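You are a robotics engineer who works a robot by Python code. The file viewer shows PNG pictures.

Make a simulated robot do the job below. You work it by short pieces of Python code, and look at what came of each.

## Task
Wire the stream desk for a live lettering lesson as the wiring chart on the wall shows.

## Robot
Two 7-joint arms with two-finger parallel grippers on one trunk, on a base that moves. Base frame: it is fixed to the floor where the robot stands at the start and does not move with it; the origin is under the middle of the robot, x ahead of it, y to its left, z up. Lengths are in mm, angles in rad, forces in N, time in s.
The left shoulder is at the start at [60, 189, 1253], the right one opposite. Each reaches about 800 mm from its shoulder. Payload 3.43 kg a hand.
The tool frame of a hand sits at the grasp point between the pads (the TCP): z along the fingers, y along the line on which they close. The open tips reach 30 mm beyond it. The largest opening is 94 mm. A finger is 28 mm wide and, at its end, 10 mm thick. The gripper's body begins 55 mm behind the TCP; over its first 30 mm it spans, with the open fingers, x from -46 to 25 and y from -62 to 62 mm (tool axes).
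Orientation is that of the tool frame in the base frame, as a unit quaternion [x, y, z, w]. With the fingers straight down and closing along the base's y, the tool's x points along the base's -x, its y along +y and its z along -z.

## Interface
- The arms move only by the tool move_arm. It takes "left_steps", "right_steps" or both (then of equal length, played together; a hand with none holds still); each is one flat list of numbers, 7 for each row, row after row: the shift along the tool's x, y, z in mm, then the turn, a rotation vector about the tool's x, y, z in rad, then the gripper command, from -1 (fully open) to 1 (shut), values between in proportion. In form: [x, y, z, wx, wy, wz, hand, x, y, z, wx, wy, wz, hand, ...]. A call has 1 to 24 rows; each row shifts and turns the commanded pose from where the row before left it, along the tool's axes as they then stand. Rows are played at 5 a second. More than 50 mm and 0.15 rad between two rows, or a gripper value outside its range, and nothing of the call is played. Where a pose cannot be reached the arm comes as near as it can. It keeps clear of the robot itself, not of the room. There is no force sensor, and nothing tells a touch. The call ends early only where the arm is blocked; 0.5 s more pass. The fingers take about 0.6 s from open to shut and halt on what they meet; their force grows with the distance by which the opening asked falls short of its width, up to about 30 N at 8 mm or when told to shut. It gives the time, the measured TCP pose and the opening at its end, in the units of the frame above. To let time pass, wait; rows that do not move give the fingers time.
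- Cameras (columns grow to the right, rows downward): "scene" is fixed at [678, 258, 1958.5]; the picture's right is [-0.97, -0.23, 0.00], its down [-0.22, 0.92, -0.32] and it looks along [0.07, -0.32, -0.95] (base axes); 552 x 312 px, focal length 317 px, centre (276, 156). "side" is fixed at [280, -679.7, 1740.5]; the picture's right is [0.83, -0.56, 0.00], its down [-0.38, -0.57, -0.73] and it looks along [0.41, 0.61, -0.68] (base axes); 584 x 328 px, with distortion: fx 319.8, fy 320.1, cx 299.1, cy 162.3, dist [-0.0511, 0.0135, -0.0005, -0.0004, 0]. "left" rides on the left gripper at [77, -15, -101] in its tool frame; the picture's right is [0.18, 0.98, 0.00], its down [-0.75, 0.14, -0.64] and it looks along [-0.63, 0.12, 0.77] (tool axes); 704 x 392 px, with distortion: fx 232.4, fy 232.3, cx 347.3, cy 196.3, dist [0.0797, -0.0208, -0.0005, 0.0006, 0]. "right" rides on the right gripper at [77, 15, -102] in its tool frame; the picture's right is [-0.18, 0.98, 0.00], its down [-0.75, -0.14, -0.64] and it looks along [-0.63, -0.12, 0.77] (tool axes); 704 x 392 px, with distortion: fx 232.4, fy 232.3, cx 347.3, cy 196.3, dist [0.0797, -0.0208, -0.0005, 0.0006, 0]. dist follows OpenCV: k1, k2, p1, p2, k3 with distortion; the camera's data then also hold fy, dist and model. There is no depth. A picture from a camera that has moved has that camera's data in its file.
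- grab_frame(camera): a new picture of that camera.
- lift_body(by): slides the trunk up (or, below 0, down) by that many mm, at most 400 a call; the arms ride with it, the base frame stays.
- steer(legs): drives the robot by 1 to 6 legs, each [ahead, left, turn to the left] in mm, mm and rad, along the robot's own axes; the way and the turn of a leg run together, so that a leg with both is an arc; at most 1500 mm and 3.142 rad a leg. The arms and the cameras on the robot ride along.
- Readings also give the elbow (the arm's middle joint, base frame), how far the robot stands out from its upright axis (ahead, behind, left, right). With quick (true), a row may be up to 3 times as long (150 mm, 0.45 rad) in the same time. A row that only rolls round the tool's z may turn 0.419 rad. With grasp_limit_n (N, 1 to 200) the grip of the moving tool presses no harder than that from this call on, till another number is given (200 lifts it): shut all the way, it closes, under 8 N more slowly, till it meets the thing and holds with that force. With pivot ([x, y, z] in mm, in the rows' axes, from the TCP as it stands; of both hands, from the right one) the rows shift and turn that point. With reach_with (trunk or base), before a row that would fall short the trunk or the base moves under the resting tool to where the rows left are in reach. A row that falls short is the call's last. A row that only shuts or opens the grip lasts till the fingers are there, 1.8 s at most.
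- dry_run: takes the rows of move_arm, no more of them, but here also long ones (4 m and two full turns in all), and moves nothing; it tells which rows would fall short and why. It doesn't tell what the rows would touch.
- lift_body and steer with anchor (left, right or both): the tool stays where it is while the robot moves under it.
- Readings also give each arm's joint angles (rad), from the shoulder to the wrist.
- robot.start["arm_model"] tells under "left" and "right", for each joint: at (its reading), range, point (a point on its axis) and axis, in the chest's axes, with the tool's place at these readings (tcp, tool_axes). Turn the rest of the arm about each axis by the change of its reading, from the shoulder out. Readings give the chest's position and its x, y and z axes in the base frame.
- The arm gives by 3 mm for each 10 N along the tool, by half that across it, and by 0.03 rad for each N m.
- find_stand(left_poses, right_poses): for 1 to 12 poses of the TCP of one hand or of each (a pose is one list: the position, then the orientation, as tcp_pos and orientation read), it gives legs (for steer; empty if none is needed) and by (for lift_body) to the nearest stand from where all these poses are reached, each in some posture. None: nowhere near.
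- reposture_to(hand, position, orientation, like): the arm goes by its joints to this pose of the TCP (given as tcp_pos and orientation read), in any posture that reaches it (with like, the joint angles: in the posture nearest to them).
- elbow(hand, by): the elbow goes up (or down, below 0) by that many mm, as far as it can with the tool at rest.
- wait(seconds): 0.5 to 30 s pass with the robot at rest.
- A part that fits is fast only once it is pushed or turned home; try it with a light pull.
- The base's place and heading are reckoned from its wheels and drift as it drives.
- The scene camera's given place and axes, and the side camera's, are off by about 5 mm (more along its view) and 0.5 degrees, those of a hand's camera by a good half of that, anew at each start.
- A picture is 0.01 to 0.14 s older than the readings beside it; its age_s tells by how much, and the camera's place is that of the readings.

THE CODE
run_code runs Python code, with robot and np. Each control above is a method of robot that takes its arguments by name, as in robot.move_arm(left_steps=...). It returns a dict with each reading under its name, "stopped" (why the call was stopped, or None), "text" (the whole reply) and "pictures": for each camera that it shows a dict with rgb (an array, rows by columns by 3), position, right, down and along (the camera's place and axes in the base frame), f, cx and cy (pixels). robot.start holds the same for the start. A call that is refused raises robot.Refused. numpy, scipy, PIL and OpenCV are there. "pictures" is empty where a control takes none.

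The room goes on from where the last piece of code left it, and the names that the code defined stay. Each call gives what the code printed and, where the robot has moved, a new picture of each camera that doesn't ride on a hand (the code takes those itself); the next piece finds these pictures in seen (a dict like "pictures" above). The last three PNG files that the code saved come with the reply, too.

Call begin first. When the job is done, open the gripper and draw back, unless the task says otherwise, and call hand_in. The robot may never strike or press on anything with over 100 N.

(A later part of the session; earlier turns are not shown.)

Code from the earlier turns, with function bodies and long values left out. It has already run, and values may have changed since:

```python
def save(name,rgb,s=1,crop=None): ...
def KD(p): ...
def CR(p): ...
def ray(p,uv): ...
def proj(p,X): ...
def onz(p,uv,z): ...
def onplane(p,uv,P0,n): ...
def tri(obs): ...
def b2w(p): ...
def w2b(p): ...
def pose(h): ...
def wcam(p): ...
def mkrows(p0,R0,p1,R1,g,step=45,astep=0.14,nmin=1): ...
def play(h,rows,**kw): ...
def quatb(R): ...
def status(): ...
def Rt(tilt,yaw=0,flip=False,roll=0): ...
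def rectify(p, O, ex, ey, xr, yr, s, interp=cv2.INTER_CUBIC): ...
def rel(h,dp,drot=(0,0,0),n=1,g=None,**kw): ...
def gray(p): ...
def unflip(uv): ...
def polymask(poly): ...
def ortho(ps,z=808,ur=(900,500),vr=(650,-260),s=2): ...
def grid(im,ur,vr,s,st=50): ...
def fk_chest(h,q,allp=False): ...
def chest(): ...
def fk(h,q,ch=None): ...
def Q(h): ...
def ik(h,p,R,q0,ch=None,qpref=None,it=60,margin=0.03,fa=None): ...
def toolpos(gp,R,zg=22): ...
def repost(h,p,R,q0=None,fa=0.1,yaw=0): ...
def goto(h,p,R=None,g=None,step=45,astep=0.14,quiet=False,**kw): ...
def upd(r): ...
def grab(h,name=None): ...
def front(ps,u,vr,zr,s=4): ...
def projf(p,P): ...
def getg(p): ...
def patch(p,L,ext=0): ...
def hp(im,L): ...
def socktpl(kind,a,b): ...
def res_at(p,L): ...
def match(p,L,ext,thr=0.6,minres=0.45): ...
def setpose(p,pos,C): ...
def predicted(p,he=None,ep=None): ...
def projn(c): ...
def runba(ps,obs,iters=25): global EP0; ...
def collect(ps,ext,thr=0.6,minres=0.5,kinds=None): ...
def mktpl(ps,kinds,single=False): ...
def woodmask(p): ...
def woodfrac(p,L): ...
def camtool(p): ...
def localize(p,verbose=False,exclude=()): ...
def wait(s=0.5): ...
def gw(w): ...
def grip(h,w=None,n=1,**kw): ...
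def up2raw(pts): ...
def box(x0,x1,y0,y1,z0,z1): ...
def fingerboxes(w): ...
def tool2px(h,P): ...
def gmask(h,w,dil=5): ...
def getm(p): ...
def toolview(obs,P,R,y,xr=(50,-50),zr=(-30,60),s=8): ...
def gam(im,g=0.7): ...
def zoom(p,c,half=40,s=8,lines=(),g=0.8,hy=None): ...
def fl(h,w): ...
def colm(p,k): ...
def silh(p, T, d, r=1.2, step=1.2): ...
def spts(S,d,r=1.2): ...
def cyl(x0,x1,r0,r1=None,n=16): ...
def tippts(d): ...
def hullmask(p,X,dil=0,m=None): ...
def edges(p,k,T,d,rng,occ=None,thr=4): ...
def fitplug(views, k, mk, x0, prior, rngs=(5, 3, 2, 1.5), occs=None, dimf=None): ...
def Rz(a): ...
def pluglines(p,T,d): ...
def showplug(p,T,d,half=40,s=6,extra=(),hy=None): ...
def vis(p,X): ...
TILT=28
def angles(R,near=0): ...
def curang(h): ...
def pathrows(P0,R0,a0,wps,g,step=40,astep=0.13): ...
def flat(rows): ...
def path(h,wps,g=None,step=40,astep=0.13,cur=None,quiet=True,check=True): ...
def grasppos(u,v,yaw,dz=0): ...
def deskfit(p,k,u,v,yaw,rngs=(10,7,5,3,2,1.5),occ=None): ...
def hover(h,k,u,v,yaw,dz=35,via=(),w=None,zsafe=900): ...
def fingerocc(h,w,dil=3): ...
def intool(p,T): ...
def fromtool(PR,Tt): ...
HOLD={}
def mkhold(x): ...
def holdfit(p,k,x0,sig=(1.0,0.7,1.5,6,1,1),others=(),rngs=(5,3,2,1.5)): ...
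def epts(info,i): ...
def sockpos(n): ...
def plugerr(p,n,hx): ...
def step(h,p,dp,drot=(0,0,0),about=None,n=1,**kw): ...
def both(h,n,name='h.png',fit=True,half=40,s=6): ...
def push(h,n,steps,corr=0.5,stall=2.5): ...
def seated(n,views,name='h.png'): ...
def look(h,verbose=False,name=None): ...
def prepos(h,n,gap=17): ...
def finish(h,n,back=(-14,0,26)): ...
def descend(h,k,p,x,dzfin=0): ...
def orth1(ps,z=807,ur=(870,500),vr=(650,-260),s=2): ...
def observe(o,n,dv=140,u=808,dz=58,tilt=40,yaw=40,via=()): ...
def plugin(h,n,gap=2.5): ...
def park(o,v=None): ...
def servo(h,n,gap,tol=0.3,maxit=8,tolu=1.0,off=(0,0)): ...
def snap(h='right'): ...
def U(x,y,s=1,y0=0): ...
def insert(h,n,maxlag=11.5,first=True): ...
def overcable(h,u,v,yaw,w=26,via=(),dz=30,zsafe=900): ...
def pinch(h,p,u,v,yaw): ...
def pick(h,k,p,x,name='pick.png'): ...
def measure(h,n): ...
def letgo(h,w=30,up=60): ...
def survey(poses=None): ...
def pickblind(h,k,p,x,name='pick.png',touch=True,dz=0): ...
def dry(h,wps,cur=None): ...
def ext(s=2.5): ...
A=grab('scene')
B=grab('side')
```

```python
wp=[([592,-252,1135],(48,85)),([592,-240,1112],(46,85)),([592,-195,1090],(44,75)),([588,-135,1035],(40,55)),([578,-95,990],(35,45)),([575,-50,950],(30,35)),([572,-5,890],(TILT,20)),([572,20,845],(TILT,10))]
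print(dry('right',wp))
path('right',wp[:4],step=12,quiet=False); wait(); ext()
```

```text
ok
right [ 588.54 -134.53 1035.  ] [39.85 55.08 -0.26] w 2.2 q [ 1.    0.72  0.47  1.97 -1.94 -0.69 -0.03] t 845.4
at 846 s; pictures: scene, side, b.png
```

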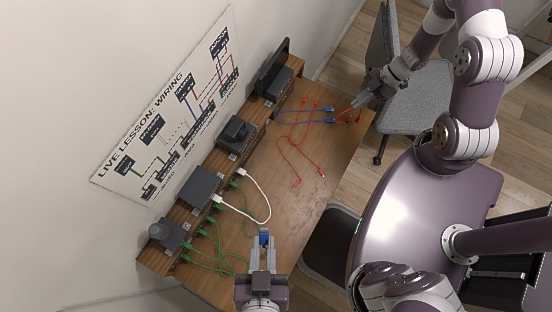

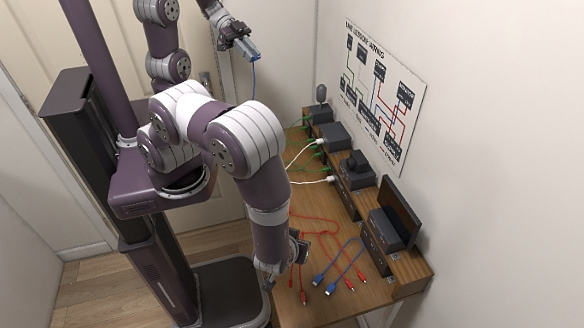

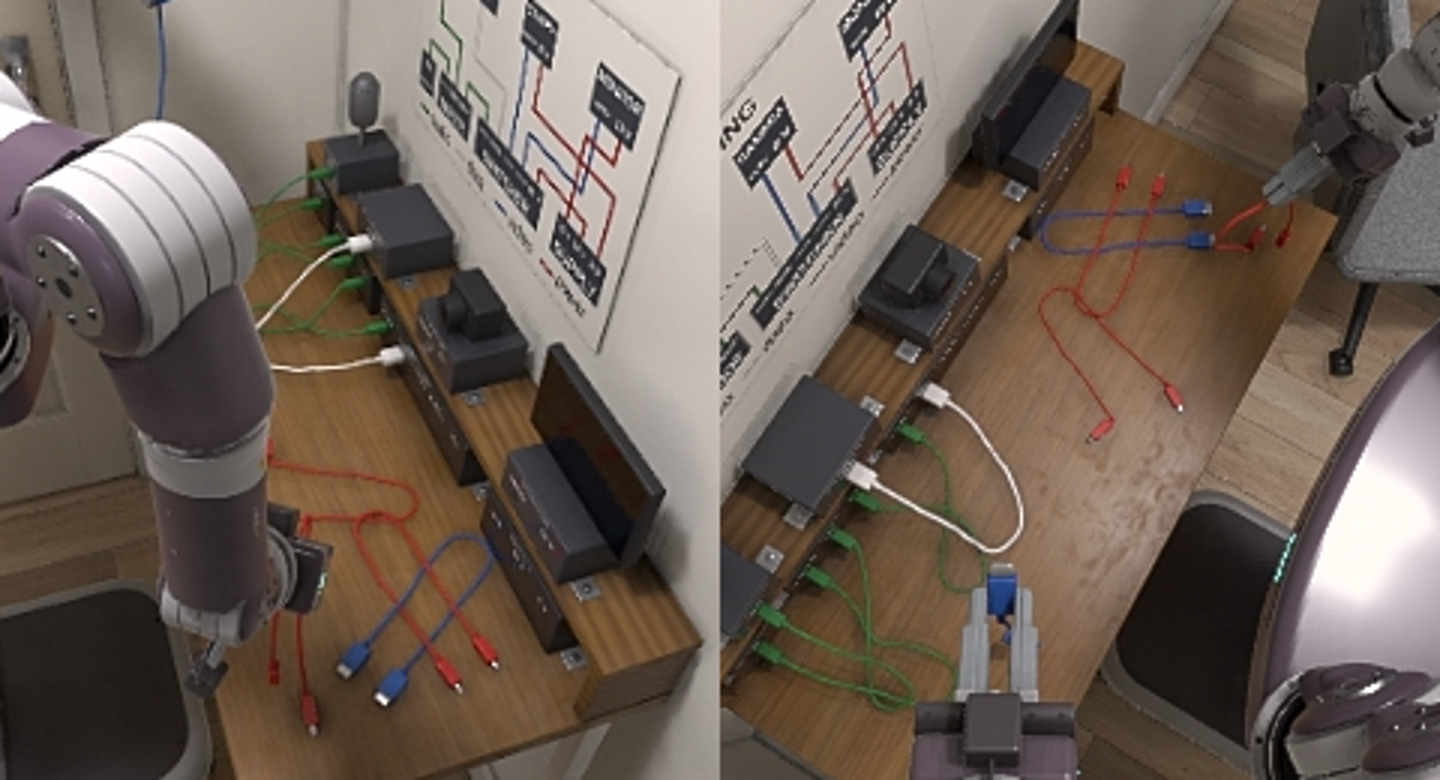

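```python
wp=[([588,-105,995],(36,50)),([585,-60,965],(32,42)),([583,-20,910],(TILT,30)),([580,10,860],(TILT,20)),([580,15,838],(TILT,15))]
path('right',wp,step=12,quiet=False); wait(); ext(); save('c.png',snap('right'),1.5)
```

```text
right [578.98  16.83 837.  ] [27.65 15.24  0.22] w 2.2 q [ 0.13  1.11  1.11  1.48 -0.21 -1.01 -0.23] t 854.6
at 855 s; pictures: scene, side, b.png, c.png
```

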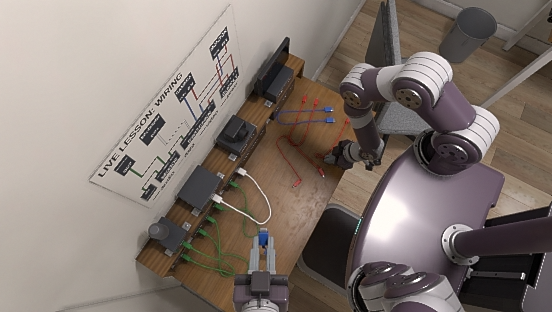

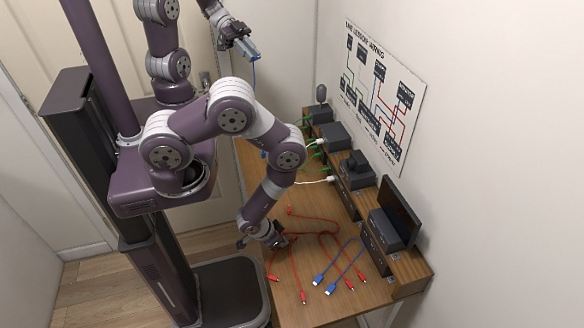

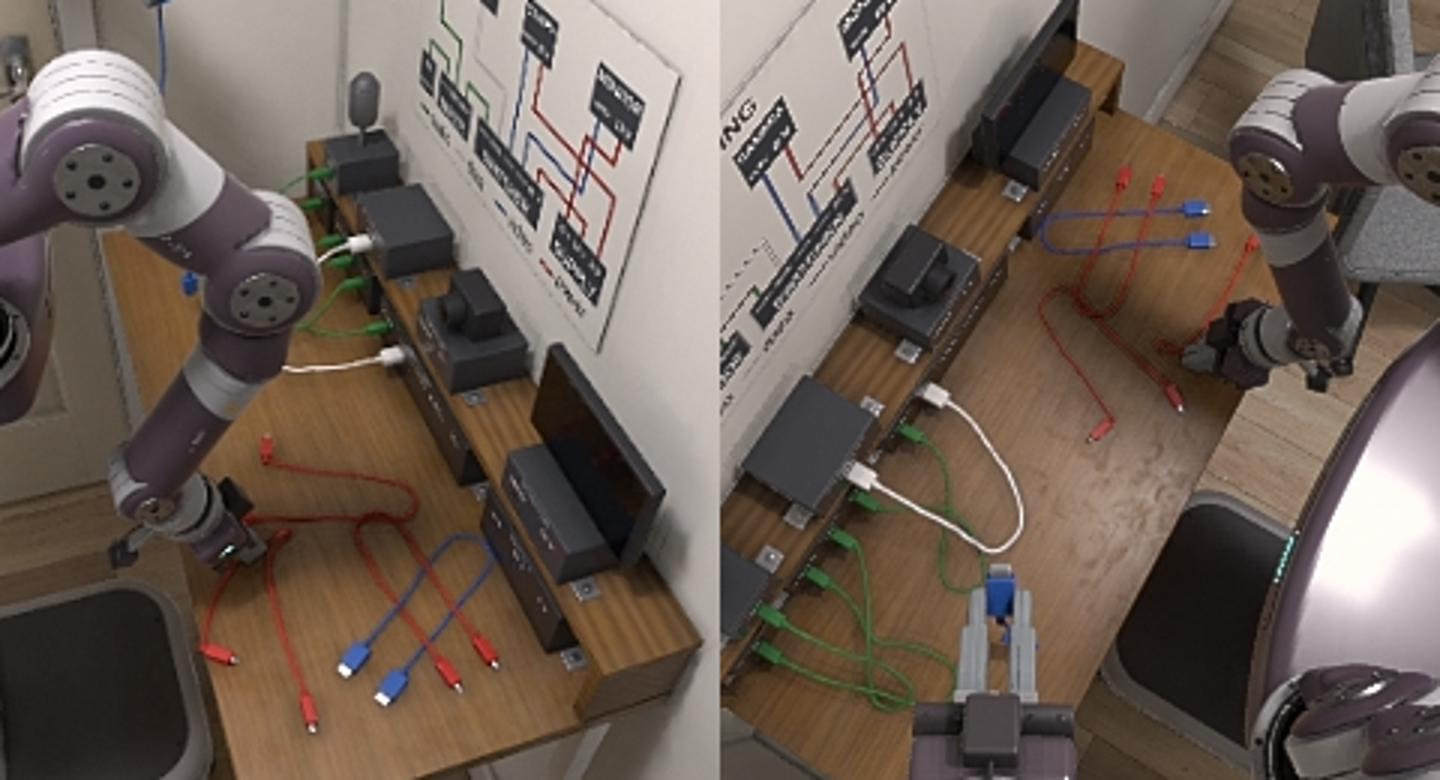

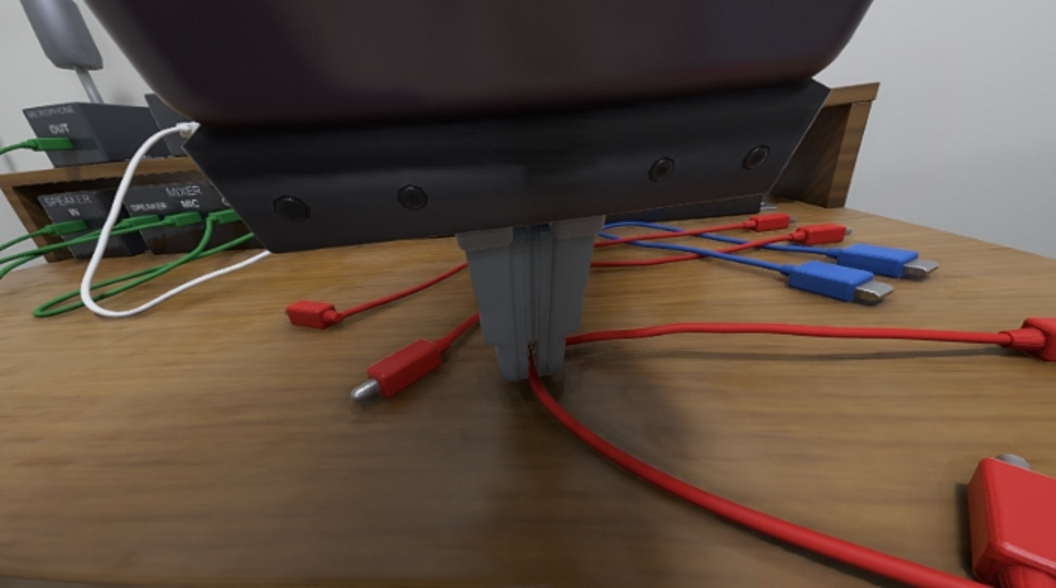

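```python
path('right',[([600,18,840],(TILT,35)),([618,15,838],(TILT,50))],step=8,quiet=False); wait(); ext(); save('c.png',snap('right'),1.5)
```

```text
right [617.59  12.37 837.4 ] [27.81 49.82 -0.21] w 2.2 q [ 0.33  1.11  0.93  1.42 -0.77 -0.68 -0.5 ] t 856.9
at 857 s; pictures: scene, side, b.png, c.png
```

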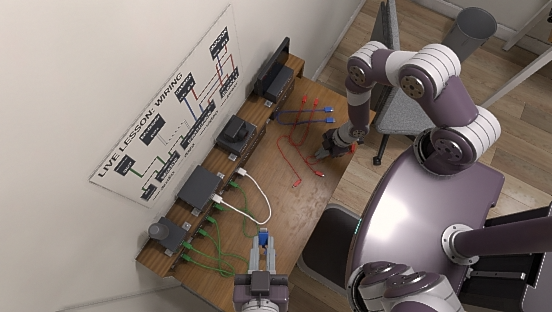

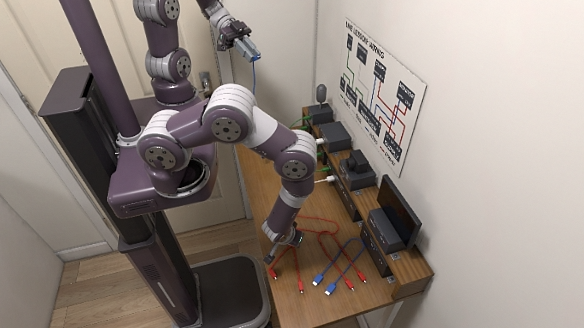

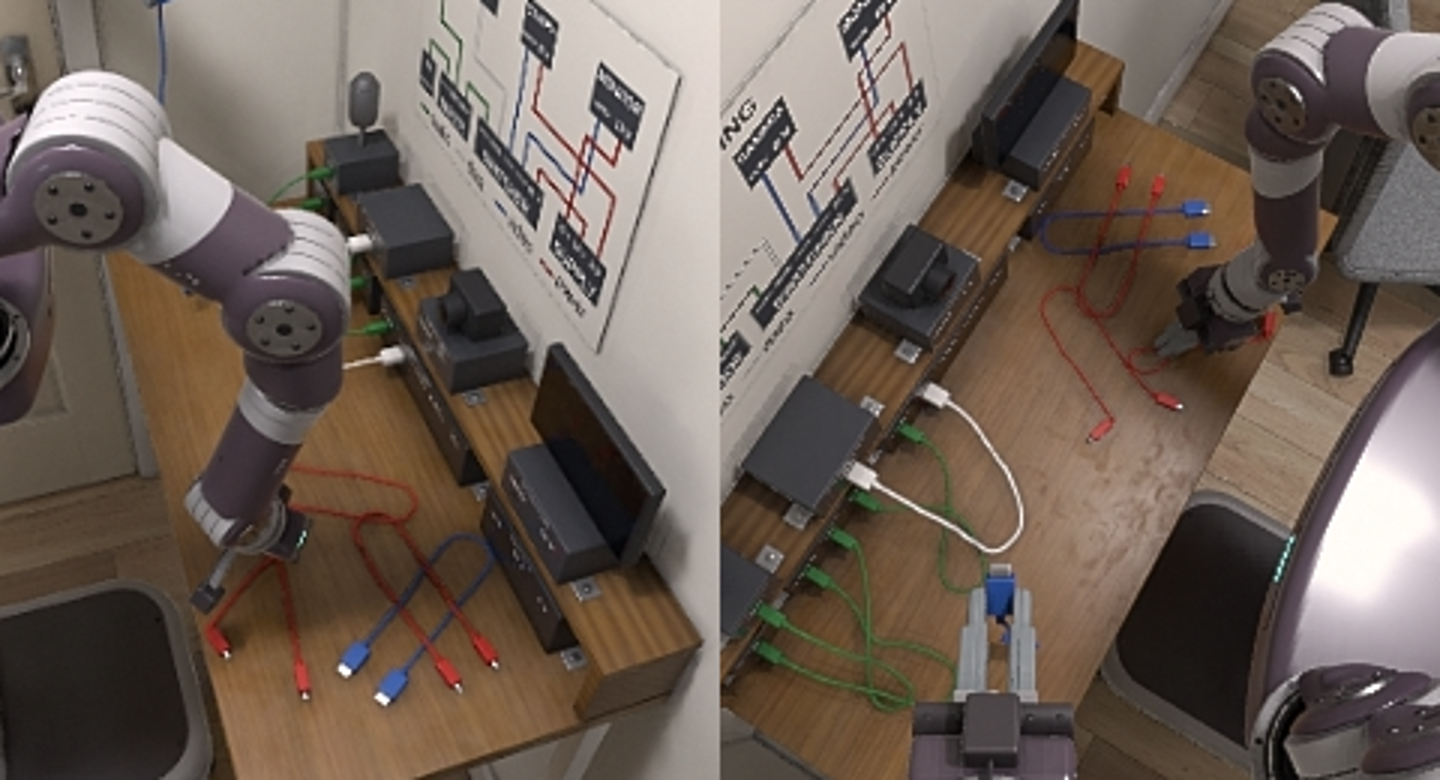

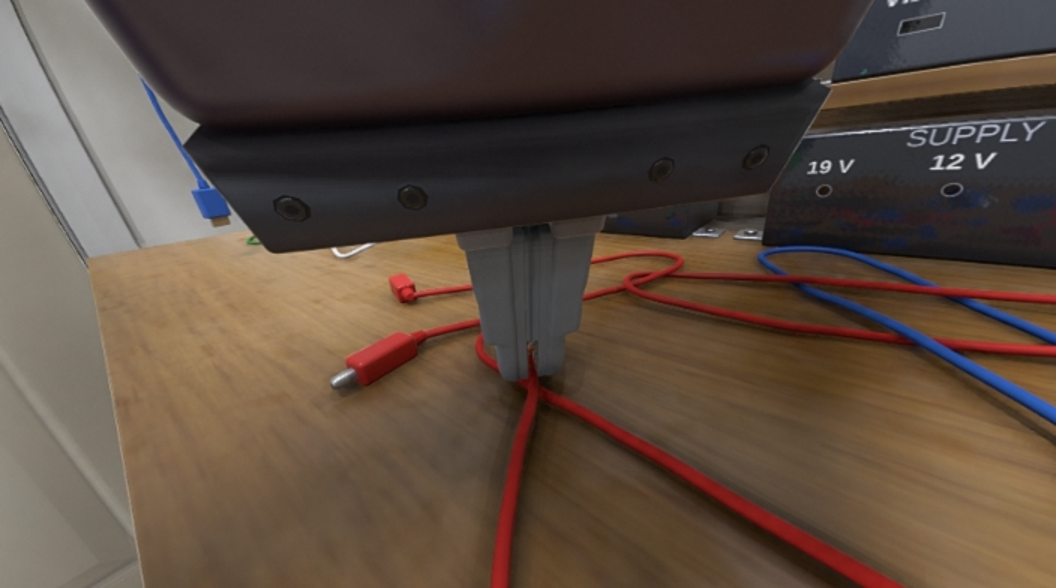

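```python
grip('right',14); wait(); path('right',[(pose('right')[0]+[0,0,70],curang('right'))],step=12); wait()
SV=[]
for P,a_ in [([590,-110,970],(TILT,60)),([590,-20,970],(TILT,85)),([650,130,960],(TILT,85))]:
    path('right',[(P,a_)],g=-1.); wait(); SV.append(look('right'))
save('o.png',orth1(SV,ur=(870,490),vr=(420,-260),s=2)); ext()
```

```text
at 867 s; pictures: scene, side, o.png, b.png
```

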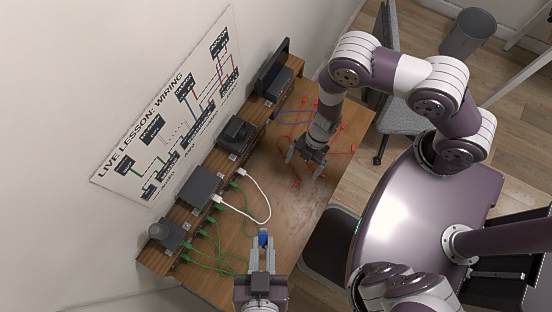

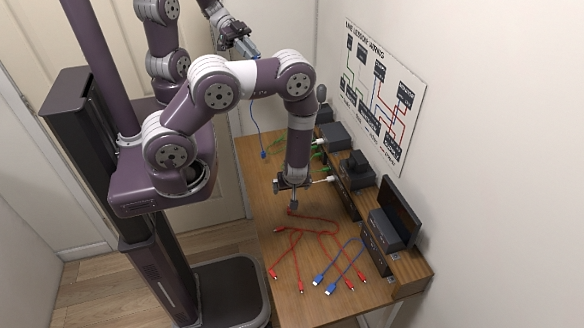

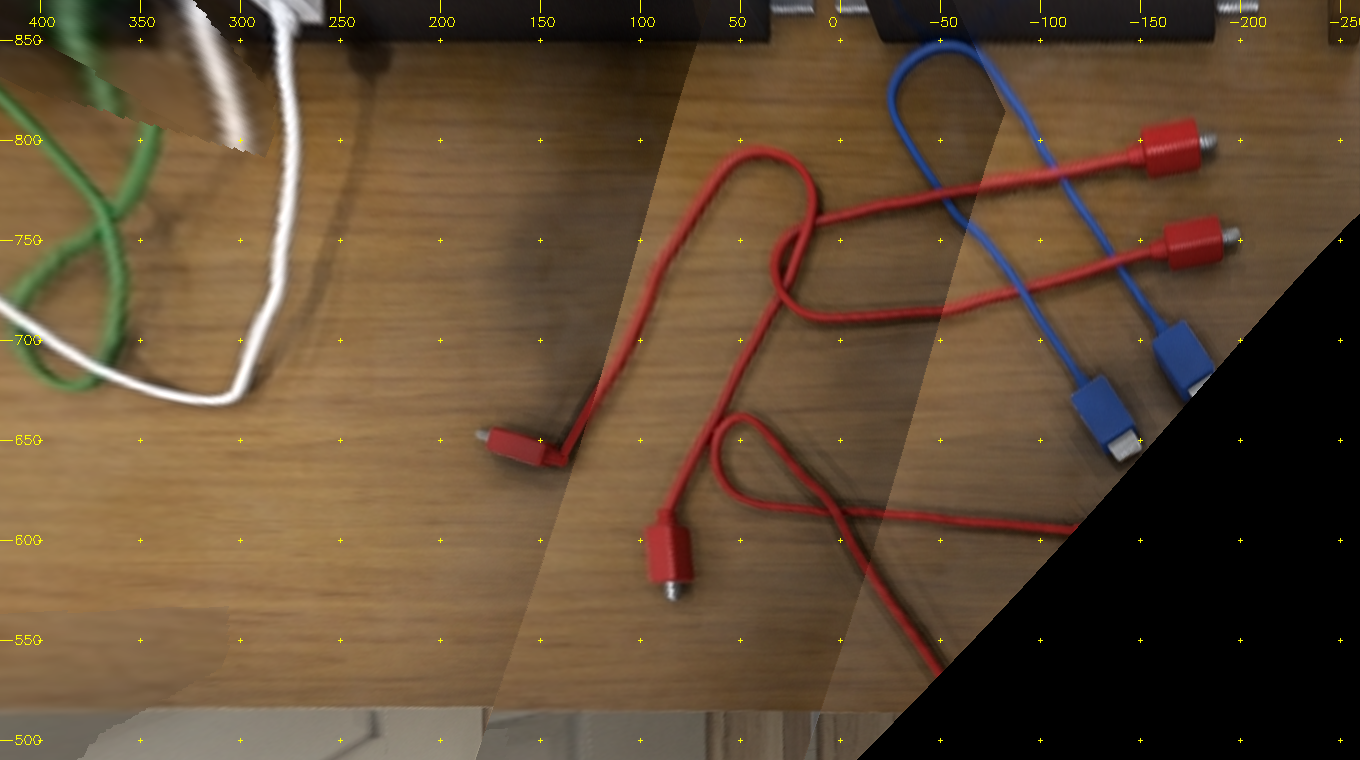

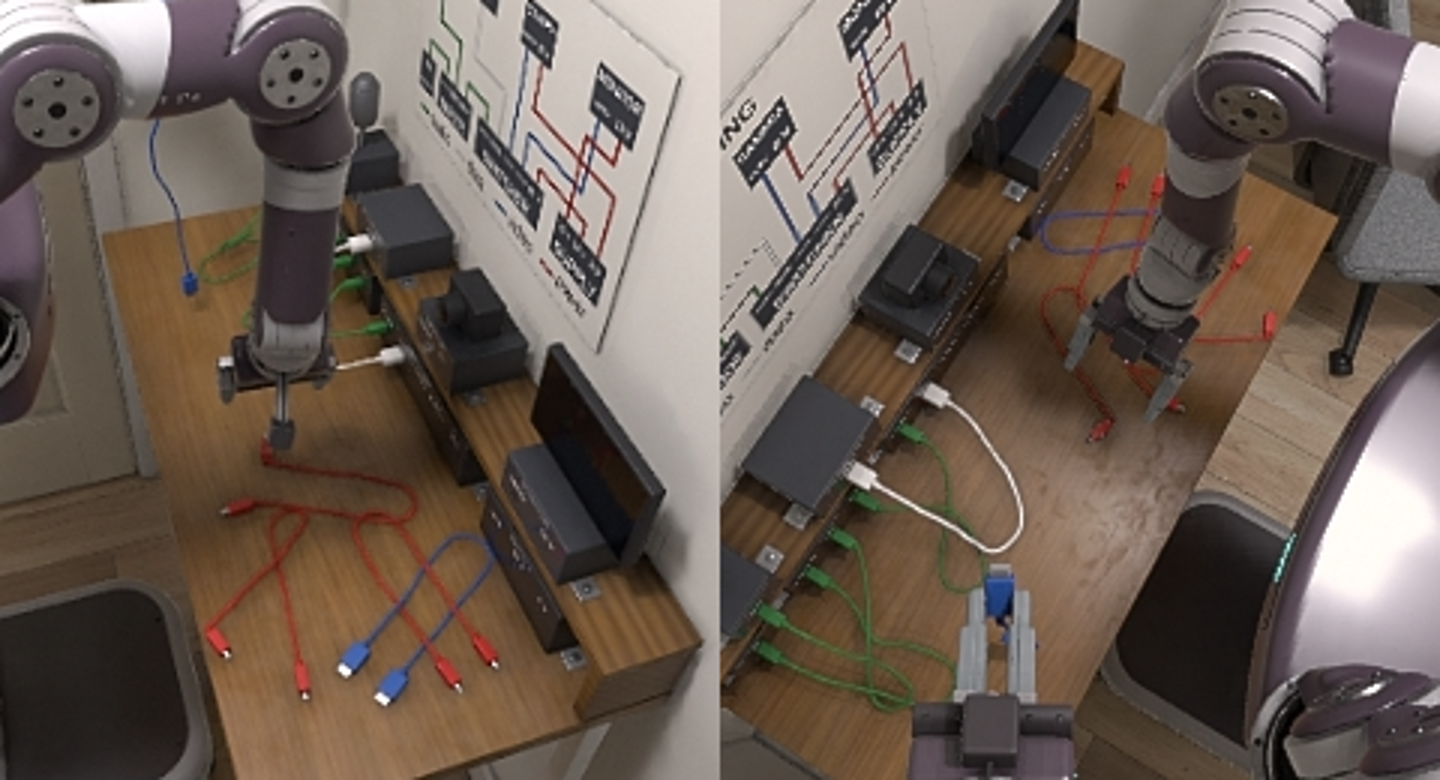

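```python
path('right',[([680,-40,980],(35,80))],quiet=False)
pp=prepos('left','SW_CAM'); print(pp,HOLD['left'])
wp=[([595,490,1280],(58,-60)),([595,465,1255],(56,-62)),([597,400,1215],(52,-65)),([605,330,1150],(45,-62)),([640,260,1070],(38,-50)),([700,205,975],(TILT,-28)),([760,180,900],(TILT,-8)),(pp,(TILT,0))]
print(dry('left',wp))
path('left',wp[:4],step=14,quiet=False); wait(); ext(); save('c.png',snap('right'),1.5)
```

```text
right [682.82 -36.53 978.2 ] [35.05 79.48 -0.13] w 94.1 q [ 0.49  0.98  0.34  1.75 -1.95 -0.64  0.1 ] t 868.7
[796.28 176.3  868.97] [ 29.8   0.3 -25.    0.    0.    0. ]
ok
left [ 603.59  330.07 1151.4 ] [ 44.73 -62.5   -0.25] w 18.7 q [ 0.37  0.13  0.61  2.35 -1.52 -0.78  0.07] t 873.5
at 874 s; pictures: scene, side, b.png, c.png
```

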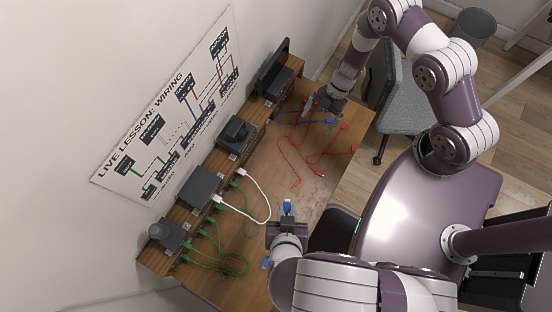

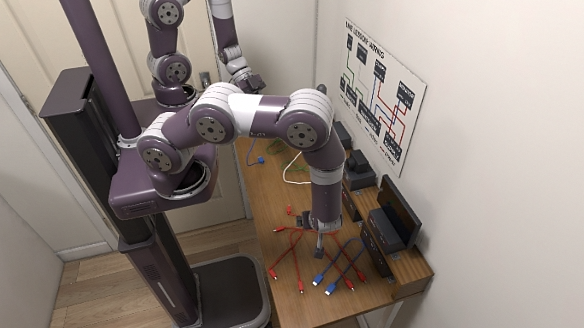

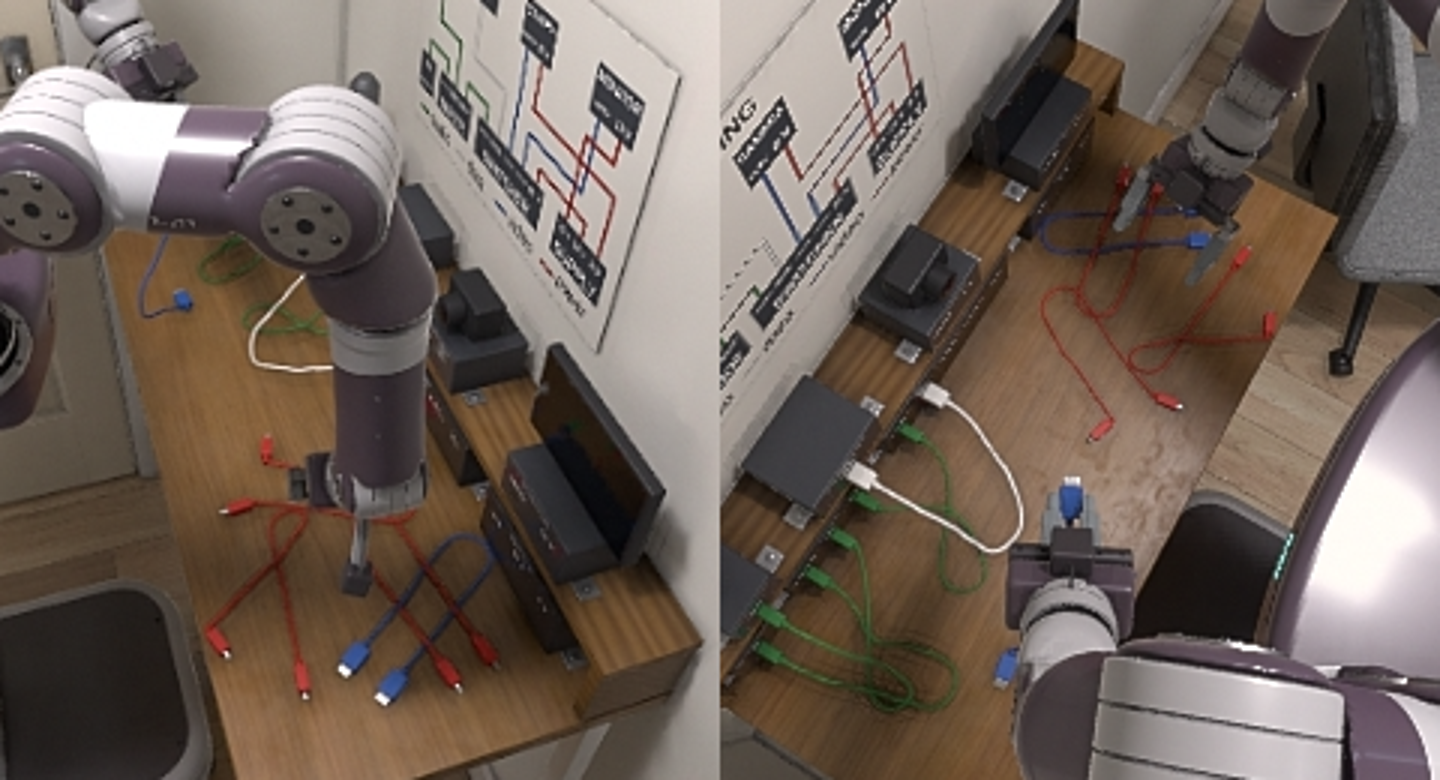

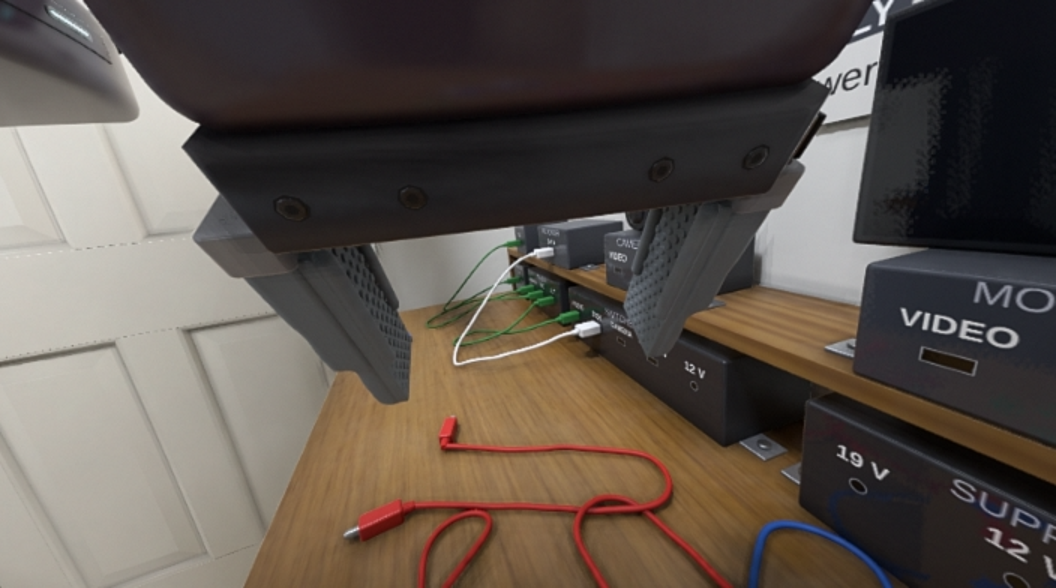

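```python
path('left',wp[4:],step=14,quiet=False); wait()
observe('right','SW_CAM')
a,b=measure('left','SW_CAM'); print(HOLD['left']); ext()
```

```text
left [799.78 177.34 870.8 ] [28.45  0.2  -0.11] w 18.7 q [-0.54  1.3   0.4   1.19  0.94 -0.3  -0.44] t 881.3
right [804.19  32.87 906.1 ] [39.97 40.33 -0.23] w 0.0 q [ 0.17  1.17  0.47  1.43 -0.92 -0.65  0.07] t 884.4
hold fit [ 32.33   0.21 -25.15   3.84   0.05   0.11] [26, 17] 0.17 [0.28 0.25 0.15 0.55 0.47 0.44]
tip err (array([-10.81,   2.1 ,   1.67]), array([ 0.15, -4.21, -0.07])) loc 9 9
9 [0.04 0.07 0.1 ] [0.09 0.07 0.16]
[ 32.33   0.3  -25.15   3.84   0.     0.  ]
at 885 s; pictures: scene, side, h.png, r.png, b.png
```

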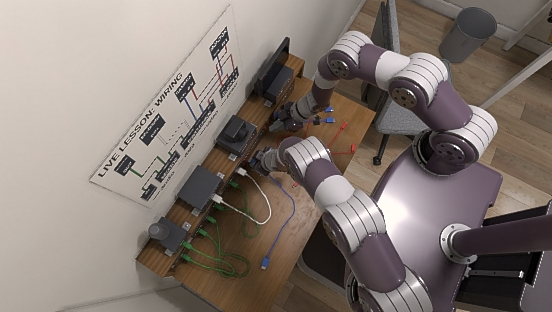

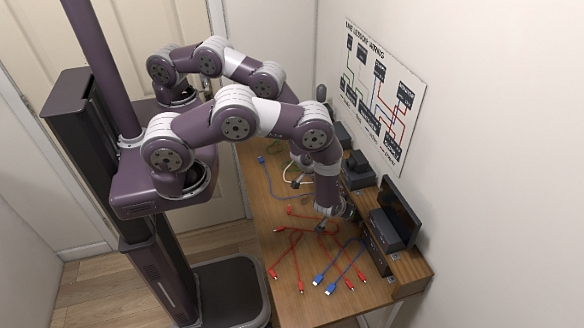

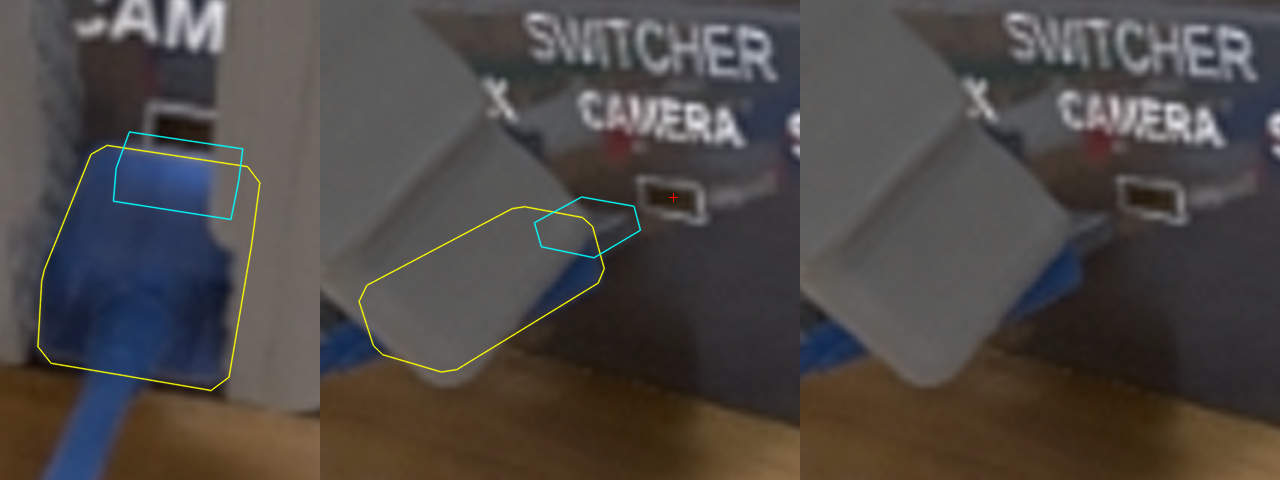

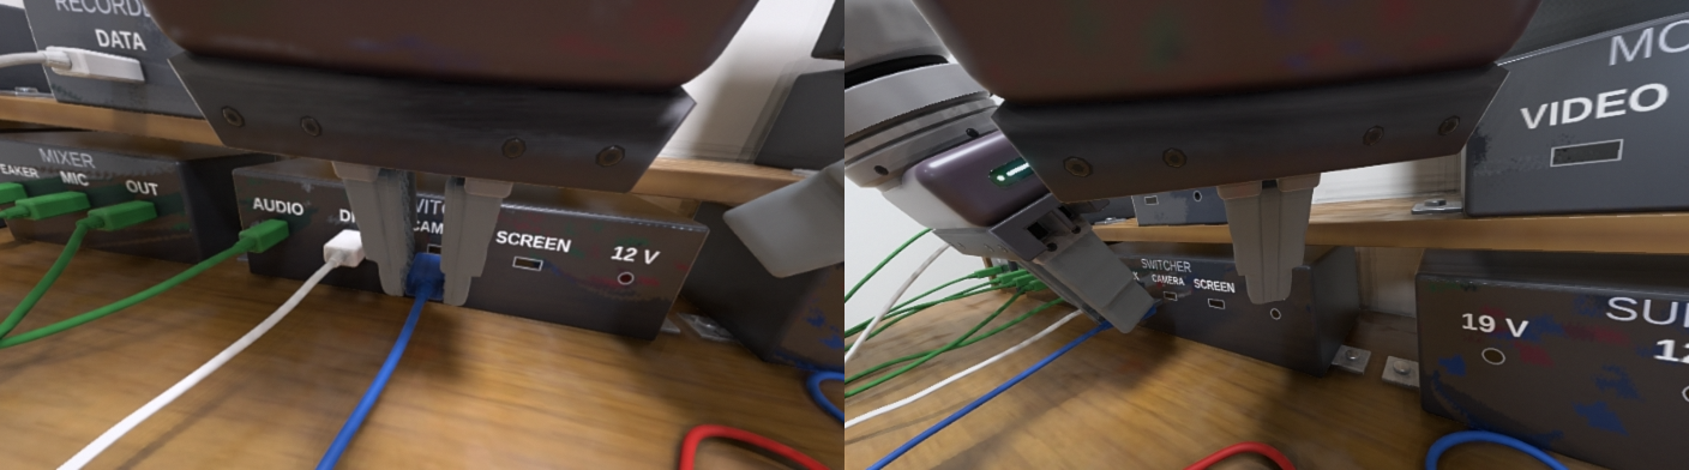

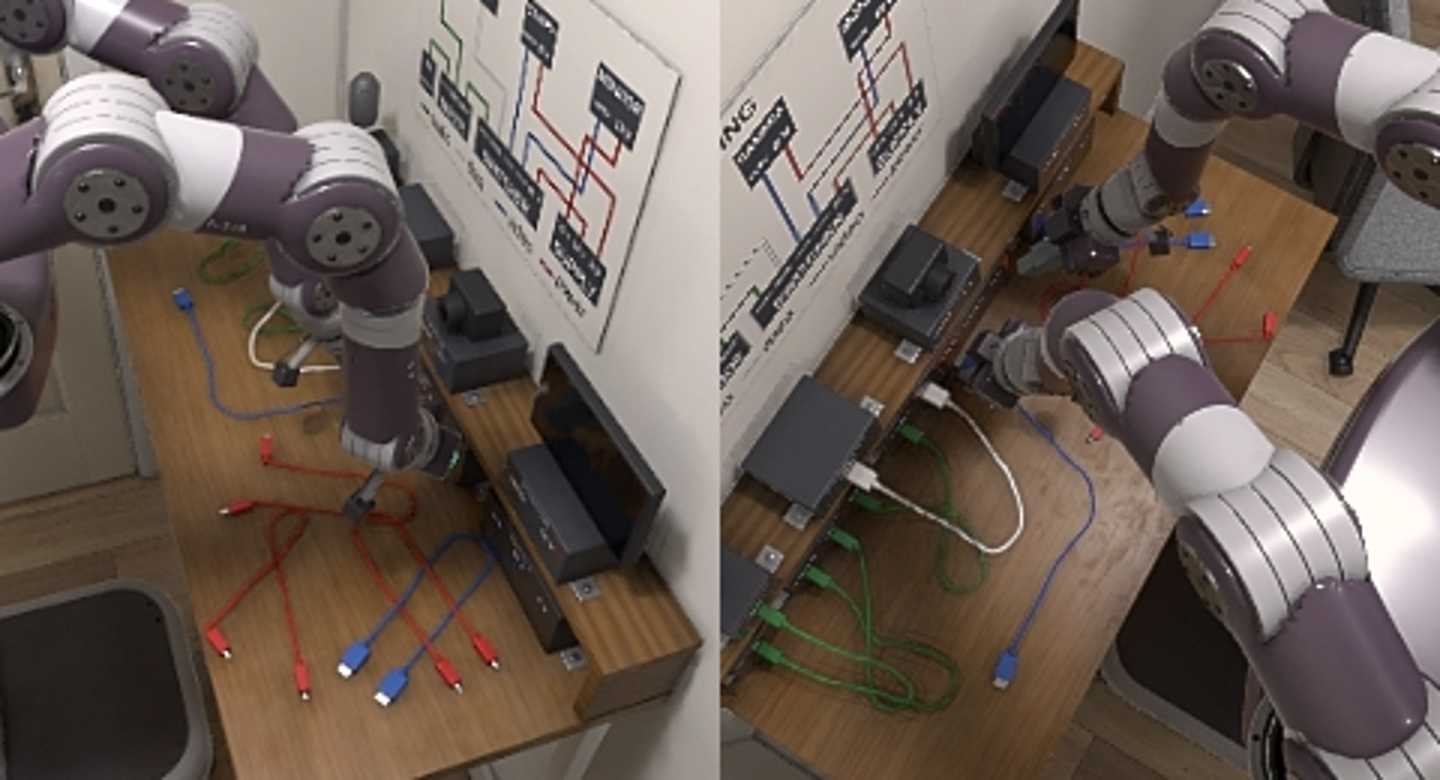

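```python
servo('left','SW_CAM',5,maxit=6); a,b=measure('left','SW_CAM'); print(HOLD['left'])
```

```text
servo 6 [-5.84  0.85  0.28] rot [ 0.09 -0.14  0.39] loc 9 sd [0.04 0.07 0.09]
hold fit [ 32.32   0.29 -25.19   3.73  -0.13   0.27] [28, 14] 0.12 [0.29 0.25 0.15 0.48 0.46 0.42]
tip err (array([-5.86,  0.82,  0.23]), array([ 0.36, -0.03,  0.26])) loc 9 9
9 [0.04 0.07 0.09] [0.08 0.07 0.16]
[ 32.32   0.3  -25.19   3.73  -0.     0.  ]
at 891 s; pictures: scene, side, h.png, r.png
```

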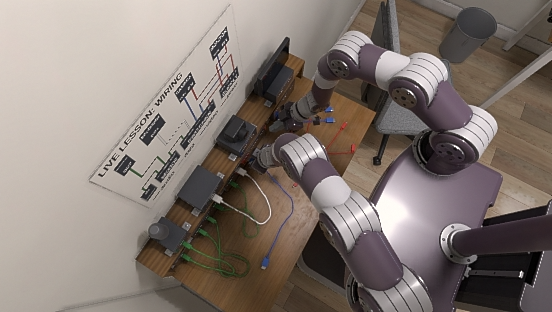

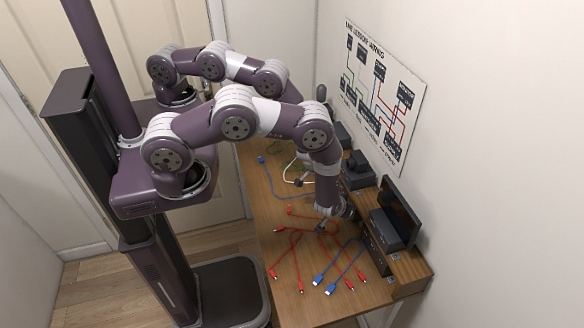

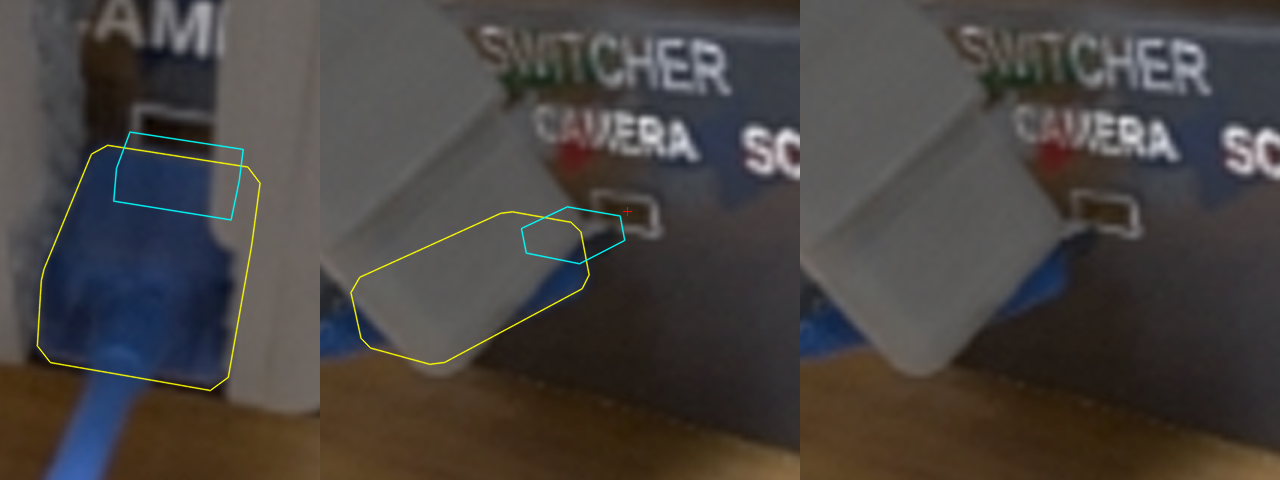

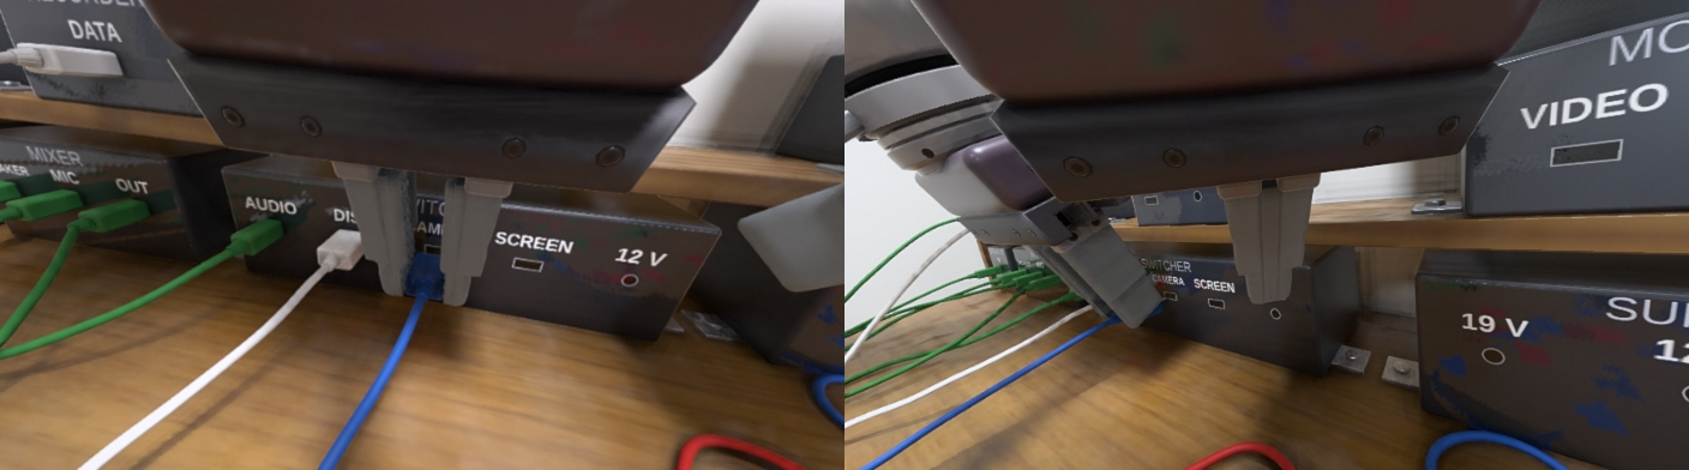

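```python
plugin('left','SW_CAM')
```

```text
servo 3 [-2.15  0.07  0.19] rot [ 0.09 -0.02  0.38] loc 9 sd [0.04 0.07 0.08]
 push lag 0.5 tip [-0.15  0.52 -0.18] rot [ 0.07 -0.05  0.39] loc 9 w 18.7
 push lag 1.2 tip [1.62 0.48 0.14] rot [0.09 0.02 0.38] loc 9 w 18.7
 push lag 2.8 tip [2.54 0.29 0.15] rot [0.1  0.12 0.37] loc 9 w 18.7
 push lag 3.4 tip [4.46 0.18 0.1 ] rot [-0.06  0.76 -0.05] loc 8 w 18.7
 push lag 5.2 tip [5.14 0.19 0.09] rot [-0.06  0.88 -0.05] loc 8 w 18.7
 push lag 4.1 tip [ 8.76  0.12 -0.1 ] rot [-0.19  0.92 -0.15] loc 8 w 18.7
 push lag 5.6 tip [ 8.75  0.13 -0.1 ] rot [-0.2   0.93 -0.13] loc 8 w 18.7
 push lag 7.1 tip [ 8.78  0.13 -0.1 ] rot [-0.18  1.12 -0.15] loc 8 w 18.7
home True
pull [ 8.77  0.17 -0.03] [0.02 0.03 0.24] moved -0.01
open (array([10.06,  0.63, -1.69]), array([0.09, 0.3 , 0.18]))
SW_CAM shoulder offset [-0.72 -0.05  0.58] rot [-0.62  1.35 -1.12] [77, 60] 0.22 [0.14 0.1  0.12]
at 907 s; pictures: scene, side, h.png
```

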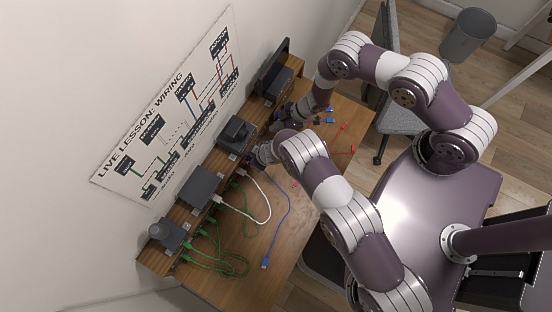

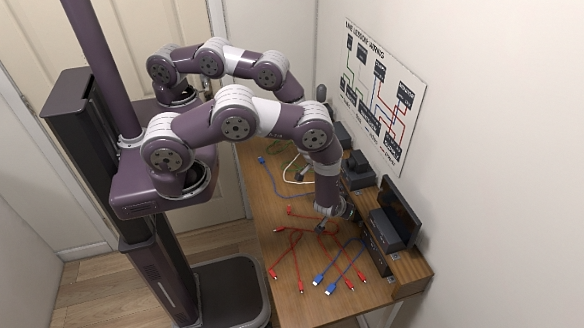

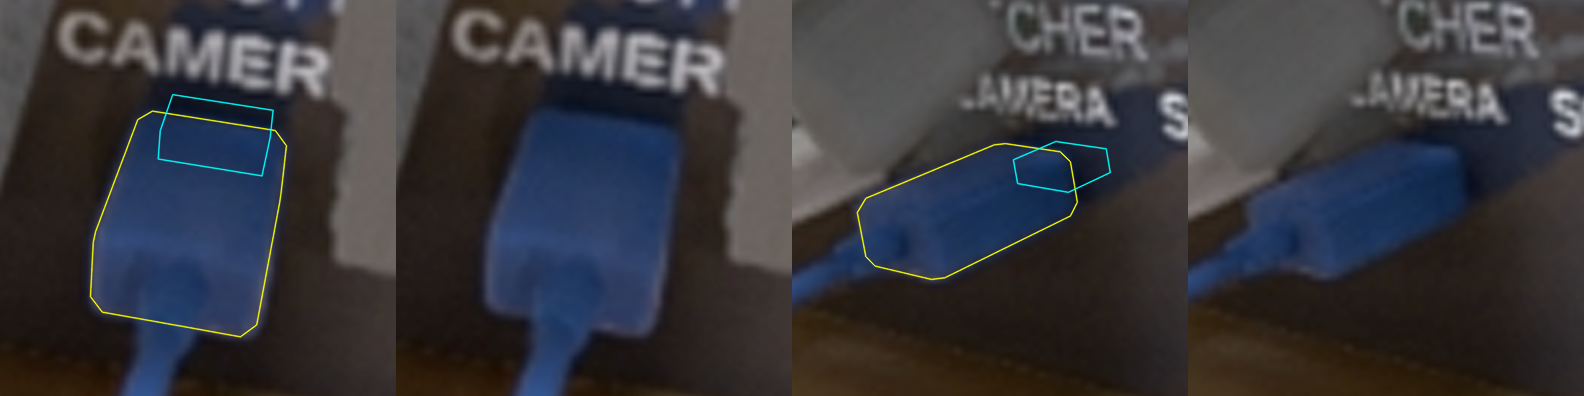

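```python
path('left',[(pose('left')[0]+[-40,10,50],curang('left')),([715,330,1010],(40,-10))])
P=pose('right')[0]
p,x=hover('right','p',651.5,176,77,via=[(P+[-50,0,40],(35,50))],zsafe=910)
```

```text
right [648.17 150.54 867.7 ] [28.   76.65 -0.02] w 30.2 q [-0.17  1.1   0.68  1.54 -0.9  -0.58 -0.3 ] t 912.6
desk fit [651.07 170.84  71.01 808.55] [75] 0.3 [0.14 0.23 0.37 0.15]
at 913 s; pictures: scene, side, h.png
```

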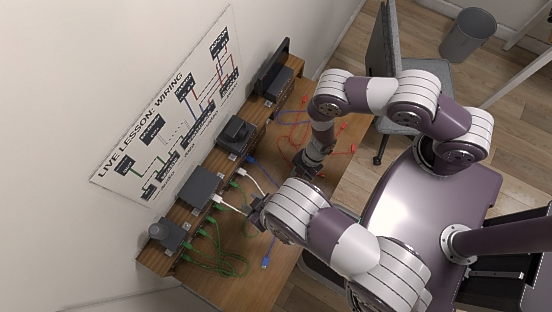

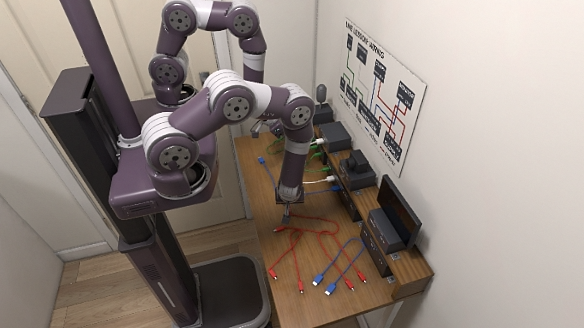

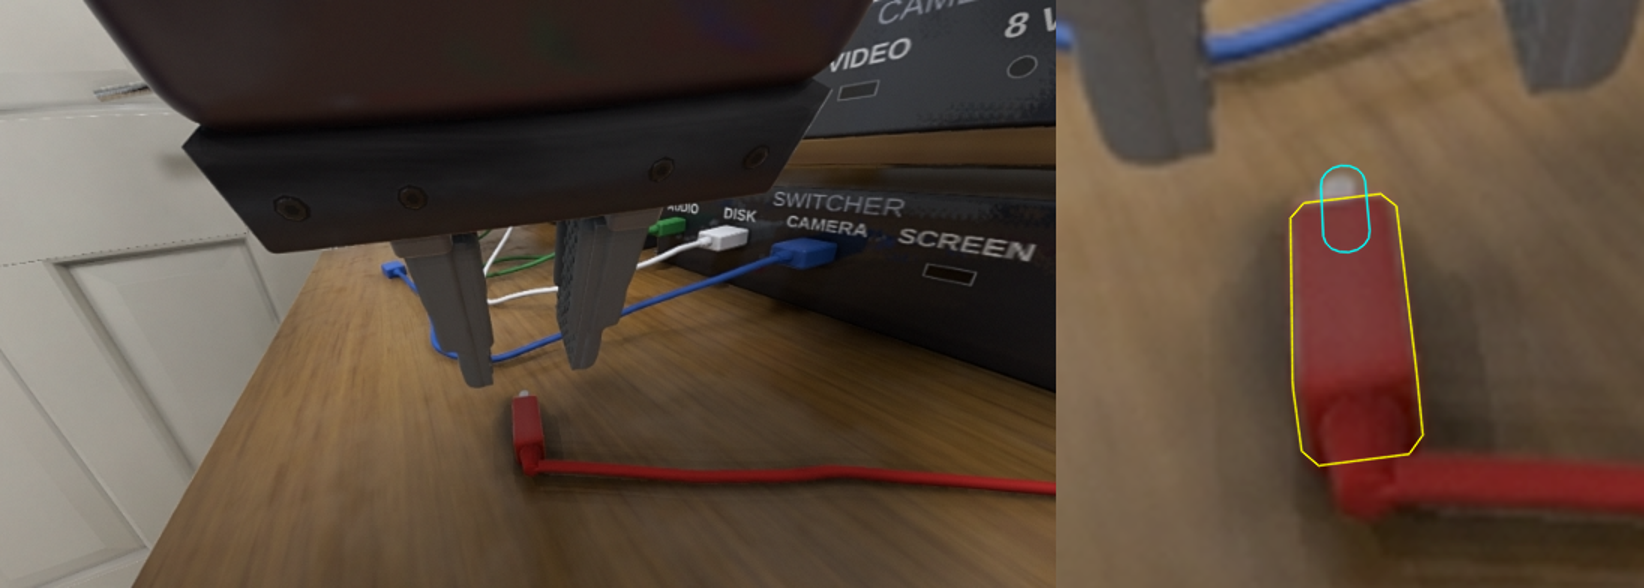

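```python
try:
    pick('right','p',p,x)
except RuntimeError as e: print('ERR',e)
```

```text
desk fit [650.51 172.41  69.84 808.61] [66] 0.31 [0.15 0.3  0.32 0.15]
to go (along, left, up) [ 1.59  0.49 -6.64]
reading vs touch 0.2
desk fit [650.08 172.48  69.98 808.59] [66] 0.28 [0.15 0.32 0.33 0.15]
left over [0.29 0.07 1.  ] yaw 0.3
closed 11.1 hold [ 29.27   0.85 -25.03   0.     0.     0.  ]
at 918 s; pictures: scene, side, pick.png
```

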